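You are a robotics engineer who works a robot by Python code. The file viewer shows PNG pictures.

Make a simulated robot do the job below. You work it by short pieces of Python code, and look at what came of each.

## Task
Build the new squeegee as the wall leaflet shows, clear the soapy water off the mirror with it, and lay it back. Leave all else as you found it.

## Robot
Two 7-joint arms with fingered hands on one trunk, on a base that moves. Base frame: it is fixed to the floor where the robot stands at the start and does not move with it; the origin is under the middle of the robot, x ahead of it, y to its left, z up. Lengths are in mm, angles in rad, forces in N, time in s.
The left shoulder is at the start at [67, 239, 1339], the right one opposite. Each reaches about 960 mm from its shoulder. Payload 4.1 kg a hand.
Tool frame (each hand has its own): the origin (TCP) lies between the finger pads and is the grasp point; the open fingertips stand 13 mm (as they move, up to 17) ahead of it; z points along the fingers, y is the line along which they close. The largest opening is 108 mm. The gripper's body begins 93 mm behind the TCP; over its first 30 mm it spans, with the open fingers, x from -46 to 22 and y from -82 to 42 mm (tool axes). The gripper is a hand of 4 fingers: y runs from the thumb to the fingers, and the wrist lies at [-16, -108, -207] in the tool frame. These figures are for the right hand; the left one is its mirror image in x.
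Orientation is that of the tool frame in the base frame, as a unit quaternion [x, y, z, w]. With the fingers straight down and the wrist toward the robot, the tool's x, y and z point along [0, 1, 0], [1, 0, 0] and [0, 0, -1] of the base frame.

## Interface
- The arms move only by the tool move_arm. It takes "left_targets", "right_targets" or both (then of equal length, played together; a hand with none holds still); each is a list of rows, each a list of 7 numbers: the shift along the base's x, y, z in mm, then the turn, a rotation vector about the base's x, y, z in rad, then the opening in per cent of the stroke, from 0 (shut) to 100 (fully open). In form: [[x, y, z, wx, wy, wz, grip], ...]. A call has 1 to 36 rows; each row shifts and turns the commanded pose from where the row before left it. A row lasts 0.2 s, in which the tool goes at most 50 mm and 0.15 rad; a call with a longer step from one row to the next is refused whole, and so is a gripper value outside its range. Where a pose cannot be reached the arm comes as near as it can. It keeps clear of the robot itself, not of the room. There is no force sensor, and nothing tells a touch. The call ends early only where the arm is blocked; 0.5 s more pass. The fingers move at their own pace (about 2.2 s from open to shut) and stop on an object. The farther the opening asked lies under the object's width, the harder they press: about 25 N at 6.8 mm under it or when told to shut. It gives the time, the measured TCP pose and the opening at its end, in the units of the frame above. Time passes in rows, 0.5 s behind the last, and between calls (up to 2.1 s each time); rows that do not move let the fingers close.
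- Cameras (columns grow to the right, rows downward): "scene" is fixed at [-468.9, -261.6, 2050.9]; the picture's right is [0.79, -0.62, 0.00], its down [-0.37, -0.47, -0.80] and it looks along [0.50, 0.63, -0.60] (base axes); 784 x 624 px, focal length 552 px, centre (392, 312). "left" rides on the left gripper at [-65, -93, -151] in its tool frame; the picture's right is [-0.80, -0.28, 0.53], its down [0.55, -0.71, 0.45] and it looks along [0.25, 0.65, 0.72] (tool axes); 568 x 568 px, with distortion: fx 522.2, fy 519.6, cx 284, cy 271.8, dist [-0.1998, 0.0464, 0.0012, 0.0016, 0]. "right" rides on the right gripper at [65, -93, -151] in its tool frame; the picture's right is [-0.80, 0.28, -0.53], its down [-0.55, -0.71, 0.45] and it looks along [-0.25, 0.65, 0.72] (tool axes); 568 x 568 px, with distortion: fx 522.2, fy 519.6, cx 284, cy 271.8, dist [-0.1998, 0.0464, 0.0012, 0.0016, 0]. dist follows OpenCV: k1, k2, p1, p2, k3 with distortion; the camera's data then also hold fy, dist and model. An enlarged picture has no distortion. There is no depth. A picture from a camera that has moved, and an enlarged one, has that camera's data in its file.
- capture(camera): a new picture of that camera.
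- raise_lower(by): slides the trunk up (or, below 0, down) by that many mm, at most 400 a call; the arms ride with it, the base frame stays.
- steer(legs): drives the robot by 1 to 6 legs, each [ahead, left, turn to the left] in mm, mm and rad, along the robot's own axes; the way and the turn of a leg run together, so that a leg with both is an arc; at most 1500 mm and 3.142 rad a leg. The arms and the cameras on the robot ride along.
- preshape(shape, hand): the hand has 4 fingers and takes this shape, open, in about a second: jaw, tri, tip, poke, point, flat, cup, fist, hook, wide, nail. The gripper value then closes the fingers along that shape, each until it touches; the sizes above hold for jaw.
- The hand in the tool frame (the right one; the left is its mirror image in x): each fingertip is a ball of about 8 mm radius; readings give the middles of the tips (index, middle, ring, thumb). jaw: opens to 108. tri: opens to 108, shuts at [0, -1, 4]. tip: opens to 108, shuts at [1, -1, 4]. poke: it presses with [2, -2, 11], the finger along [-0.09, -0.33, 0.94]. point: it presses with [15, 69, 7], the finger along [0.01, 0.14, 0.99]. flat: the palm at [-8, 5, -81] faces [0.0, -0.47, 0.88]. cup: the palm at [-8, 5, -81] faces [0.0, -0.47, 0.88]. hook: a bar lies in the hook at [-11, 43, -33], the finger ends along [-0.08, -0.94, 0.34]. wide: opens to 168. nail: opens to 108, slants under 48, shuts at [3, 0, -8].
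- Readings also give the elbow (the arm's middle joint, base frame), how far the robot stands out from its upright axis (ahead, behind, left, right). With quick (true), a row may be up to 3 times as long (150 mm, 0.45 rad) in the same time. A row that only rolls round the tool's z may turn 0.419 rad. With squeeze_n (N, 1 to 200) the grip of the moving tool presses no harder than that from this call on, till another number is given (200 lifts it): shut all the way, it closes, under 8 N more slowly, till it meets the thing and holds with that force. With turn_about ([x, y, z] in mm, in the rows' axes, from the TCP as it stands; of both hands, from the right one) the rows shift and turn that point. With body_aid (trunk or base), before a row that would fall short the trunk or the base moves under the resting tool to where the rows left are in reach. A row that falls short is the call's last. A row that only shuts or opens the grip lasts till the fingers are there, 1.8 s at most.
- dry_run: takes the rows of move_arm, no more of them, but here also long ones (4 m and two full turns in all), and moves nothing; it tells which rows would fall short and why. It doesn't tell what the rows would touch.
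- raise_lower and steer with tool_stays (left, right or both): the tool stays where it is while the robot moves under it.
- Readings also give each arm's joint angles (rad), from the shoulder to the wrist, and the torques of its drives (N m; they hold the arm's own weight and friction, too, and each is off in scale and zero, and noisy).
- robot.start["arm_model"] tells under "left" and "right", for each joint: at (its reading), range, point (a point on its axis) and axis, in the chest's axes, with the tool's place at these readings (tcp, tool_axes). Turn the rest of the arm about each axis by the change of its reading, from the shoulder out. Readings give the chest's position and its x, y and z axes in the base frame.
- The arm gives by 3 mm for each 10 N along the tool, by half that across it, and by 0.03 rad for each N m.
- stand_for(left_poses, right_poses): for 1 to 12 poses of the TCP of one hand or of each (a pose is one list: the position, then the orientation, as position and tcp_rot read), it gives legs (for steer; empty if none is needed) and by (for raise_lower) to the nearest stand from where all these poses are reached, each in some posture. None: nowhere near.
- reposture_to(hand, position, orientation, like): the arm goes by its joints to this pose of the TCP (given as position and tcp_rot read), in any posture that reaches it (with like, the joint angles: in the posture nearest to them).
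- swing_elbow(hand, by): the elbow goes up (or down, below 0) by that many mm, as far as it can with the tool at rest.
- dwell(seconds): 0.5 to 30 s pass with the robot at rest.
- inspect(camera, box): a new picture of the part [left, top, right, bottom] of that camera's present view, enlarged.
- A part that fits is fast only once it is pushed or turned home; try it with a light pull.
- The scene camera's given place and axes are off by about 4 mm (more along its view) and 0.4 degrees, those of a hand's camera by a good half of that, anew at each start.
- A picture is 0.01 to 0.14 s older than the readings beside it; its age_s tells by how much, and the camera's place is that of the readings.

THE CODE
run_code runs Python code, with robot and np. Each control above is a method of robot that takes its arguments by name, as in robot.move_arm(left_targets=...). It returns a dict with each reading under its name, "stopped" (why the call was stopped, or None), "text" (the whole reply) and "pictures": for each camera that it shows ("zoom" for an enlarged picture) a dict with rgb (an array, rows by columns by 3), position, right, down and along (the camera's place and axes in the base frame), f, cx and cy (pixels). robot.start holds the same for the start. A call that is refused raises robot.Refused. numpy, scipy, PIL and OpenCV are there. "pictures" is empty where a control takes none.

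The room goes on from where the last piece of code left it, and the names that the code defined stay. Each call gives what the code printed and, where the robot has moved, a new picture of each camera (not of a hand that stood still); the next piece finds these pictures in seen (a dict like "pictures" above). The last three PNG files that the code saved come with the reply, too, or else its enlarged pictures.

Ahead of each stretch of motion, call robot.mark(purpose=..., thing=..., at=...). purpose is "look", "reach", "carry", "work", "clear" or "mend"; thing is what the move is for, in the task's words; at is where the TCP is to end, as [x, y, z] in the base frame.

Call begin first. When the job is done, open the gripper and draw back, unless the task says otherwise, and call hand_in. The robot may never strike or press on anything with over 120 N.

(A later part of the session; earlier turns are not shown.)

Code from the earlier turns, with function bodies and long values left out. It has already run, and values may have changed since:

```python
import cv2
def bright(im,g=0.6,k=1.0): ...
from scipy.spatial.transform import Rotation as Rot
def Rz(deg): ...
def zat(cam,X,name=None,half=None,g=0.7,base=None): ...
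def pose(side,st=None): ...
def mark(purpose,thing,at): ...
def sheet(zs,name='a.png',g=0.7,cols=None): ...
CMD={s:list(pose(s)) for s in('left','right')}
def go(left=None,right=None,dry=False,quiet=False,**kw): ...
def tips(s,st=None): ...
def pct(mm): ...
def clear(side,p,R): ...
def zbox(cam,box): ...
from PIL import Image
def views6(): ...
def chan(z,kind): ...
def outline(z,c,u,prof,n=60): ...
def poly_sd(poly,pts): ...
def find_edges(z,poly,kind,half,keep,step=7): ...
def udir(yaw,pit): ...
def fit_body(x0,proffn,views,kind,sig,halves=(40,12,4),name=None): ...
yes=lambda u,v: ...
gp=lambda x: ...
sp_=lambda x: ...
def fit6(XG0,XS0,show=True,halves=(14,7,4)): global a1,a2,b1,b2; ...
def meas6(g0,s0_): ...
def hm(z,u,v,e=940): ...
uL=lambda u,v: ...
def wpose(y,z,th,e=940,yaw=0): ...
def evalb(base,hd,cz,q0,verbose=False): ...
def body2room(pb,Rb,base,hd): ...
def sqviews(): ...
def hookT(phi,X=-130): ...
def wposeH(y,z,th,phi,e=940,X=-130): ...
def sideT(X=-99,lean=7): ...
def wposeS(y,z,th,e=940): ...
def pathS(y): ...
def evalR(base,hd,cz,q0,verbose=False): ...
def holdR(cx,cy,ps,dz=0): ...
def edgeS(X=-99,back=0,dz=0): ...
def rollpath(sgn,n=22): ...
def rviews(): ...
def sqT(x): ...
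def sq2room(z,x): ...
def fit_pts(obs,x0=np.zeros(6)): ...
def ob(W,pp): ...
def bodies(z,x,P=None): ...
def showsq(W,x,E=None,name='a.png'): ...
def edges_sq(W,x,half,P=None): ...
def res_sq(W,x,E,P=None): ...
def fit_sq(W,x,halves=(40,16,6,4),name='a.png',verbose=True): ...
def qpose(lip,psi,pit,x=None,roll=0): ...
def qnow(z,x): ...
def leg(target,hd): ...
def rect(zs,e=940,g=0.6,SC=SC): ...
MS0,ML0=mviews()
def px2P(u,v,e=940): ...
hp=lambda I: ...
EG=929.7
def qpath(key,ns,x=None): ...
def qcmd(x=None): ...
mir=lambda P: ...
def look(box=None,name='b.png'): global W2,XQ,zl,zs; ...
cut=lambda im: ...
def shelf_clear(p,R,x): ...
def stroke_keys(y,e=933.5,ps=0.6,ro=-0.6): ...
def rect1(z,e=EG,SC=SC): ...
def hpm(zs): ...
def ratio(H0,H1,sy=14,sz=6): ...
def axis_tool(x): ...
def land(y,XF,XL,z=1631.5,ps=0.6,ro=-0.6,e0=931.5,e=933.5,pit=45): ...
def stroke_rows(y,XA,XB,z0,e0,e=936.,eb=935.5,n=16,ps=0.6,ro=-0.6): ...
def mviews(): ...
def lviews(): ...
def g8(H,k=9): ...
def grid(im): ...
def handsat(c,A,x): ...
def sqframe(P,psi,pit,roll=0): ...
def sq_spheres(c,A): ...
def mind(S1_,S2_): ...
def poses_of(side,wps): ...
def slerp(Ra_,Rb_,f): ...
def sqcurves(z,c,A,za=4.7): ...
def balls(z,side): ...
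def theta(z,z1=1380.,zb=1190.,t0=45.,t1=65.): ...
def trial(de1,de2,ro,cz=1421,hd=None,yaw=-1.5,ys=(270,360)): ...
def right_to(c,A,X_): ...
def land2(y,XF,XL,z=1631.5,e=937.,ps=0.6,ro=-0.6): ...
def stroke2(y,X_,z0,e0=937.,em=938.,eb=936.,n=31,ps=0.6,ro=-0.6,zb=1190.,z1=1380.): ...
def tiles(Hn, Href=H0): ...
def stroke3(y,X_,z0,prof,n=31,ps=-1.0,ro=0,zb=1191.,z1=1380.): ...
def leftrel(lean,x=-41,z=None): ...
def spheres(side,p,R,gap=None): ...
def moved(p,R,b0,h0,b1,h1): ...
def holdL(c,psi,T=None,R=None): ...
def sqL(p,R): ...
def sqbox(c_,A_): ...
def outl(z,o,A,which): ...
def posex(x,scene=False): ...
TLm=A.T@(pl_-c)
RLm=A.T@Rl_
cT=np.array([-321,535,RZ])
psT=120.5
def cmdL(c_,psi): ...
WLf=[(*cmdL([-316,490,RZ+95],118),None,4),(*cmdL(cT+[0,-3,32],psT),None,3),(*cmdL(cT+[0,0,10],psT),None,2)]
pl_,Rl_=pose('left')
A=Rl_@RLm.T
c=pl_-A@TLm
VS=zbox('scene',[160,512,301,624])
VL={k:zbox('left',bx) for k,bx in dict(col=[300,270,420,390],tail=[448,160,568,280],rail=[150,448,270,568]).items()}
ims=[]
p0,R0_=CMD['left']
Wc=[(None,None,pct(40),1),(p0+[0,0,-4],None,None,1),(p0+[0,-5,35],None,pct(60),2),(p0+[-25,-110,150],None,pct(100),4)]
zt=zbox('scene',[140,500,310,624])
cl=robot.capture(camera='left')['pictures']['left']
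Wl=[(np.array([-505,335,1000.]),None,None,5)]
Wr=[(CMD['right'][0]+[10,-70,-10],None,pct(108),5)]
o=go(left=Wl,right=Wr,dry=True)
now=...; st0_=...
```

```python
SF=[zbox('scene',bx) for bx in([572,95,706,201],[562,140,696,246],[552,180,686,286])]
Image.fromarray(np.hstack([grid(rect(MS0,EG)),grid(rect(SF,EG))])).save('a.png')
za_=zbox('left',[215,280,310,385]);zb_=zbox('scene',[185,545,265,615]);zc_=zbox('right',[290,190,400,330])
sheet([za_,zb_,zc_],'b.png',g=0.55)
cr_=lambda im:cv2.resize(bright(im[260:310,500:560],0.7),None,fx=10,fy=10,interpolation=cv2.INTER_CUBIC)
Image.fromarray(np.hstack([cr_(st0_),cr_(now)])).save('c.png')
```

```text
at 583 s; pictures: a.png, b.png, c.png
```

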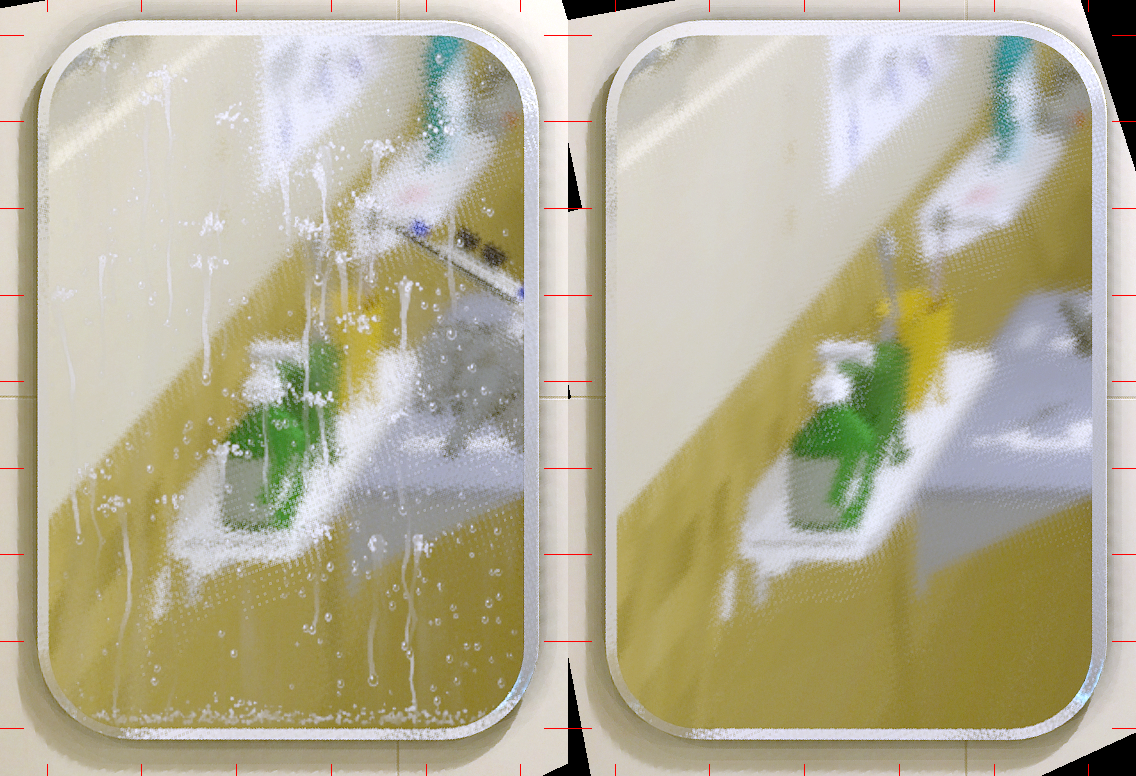

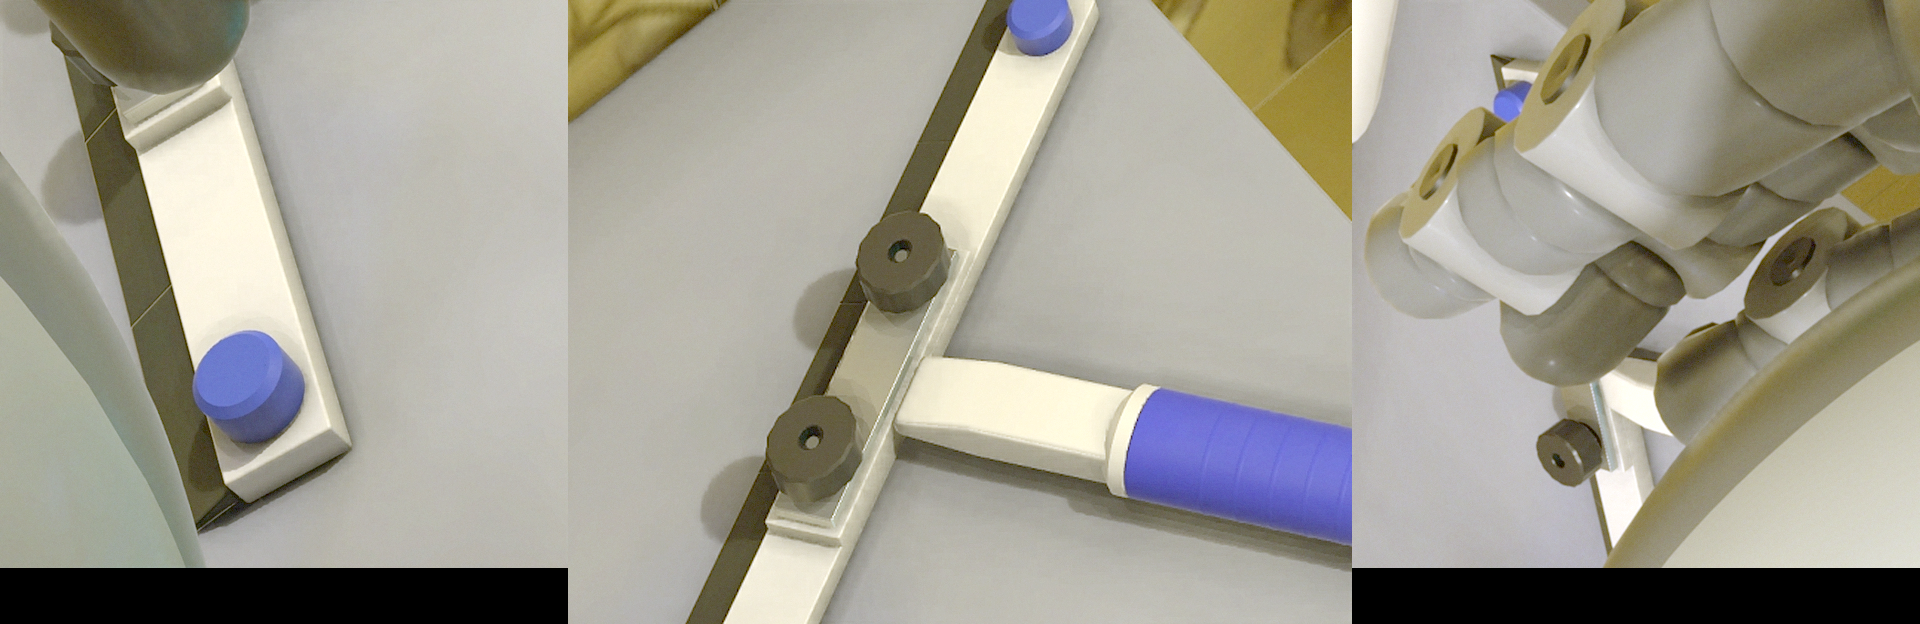

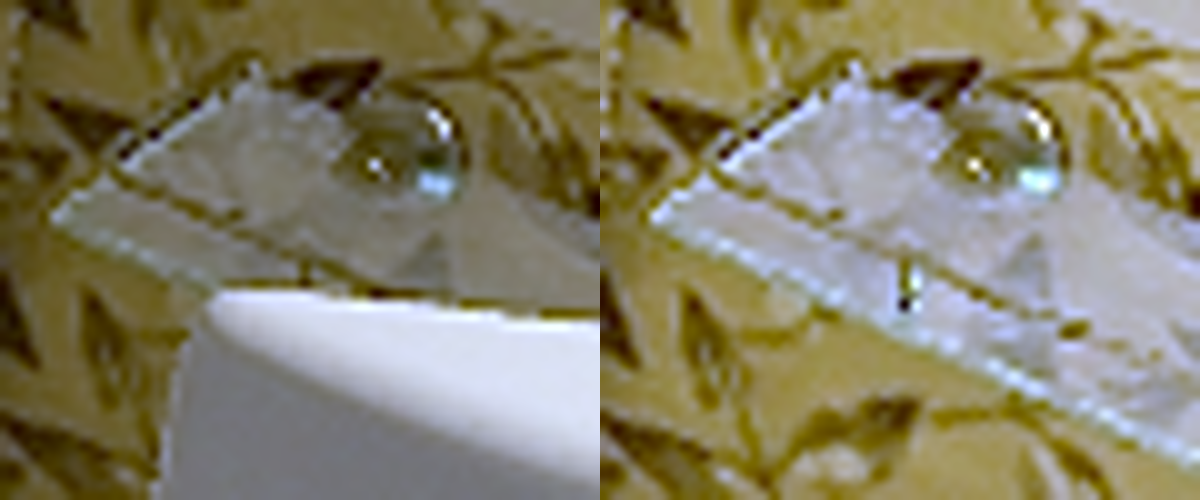

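Request:
hand_in()

```text
Handed in.
```

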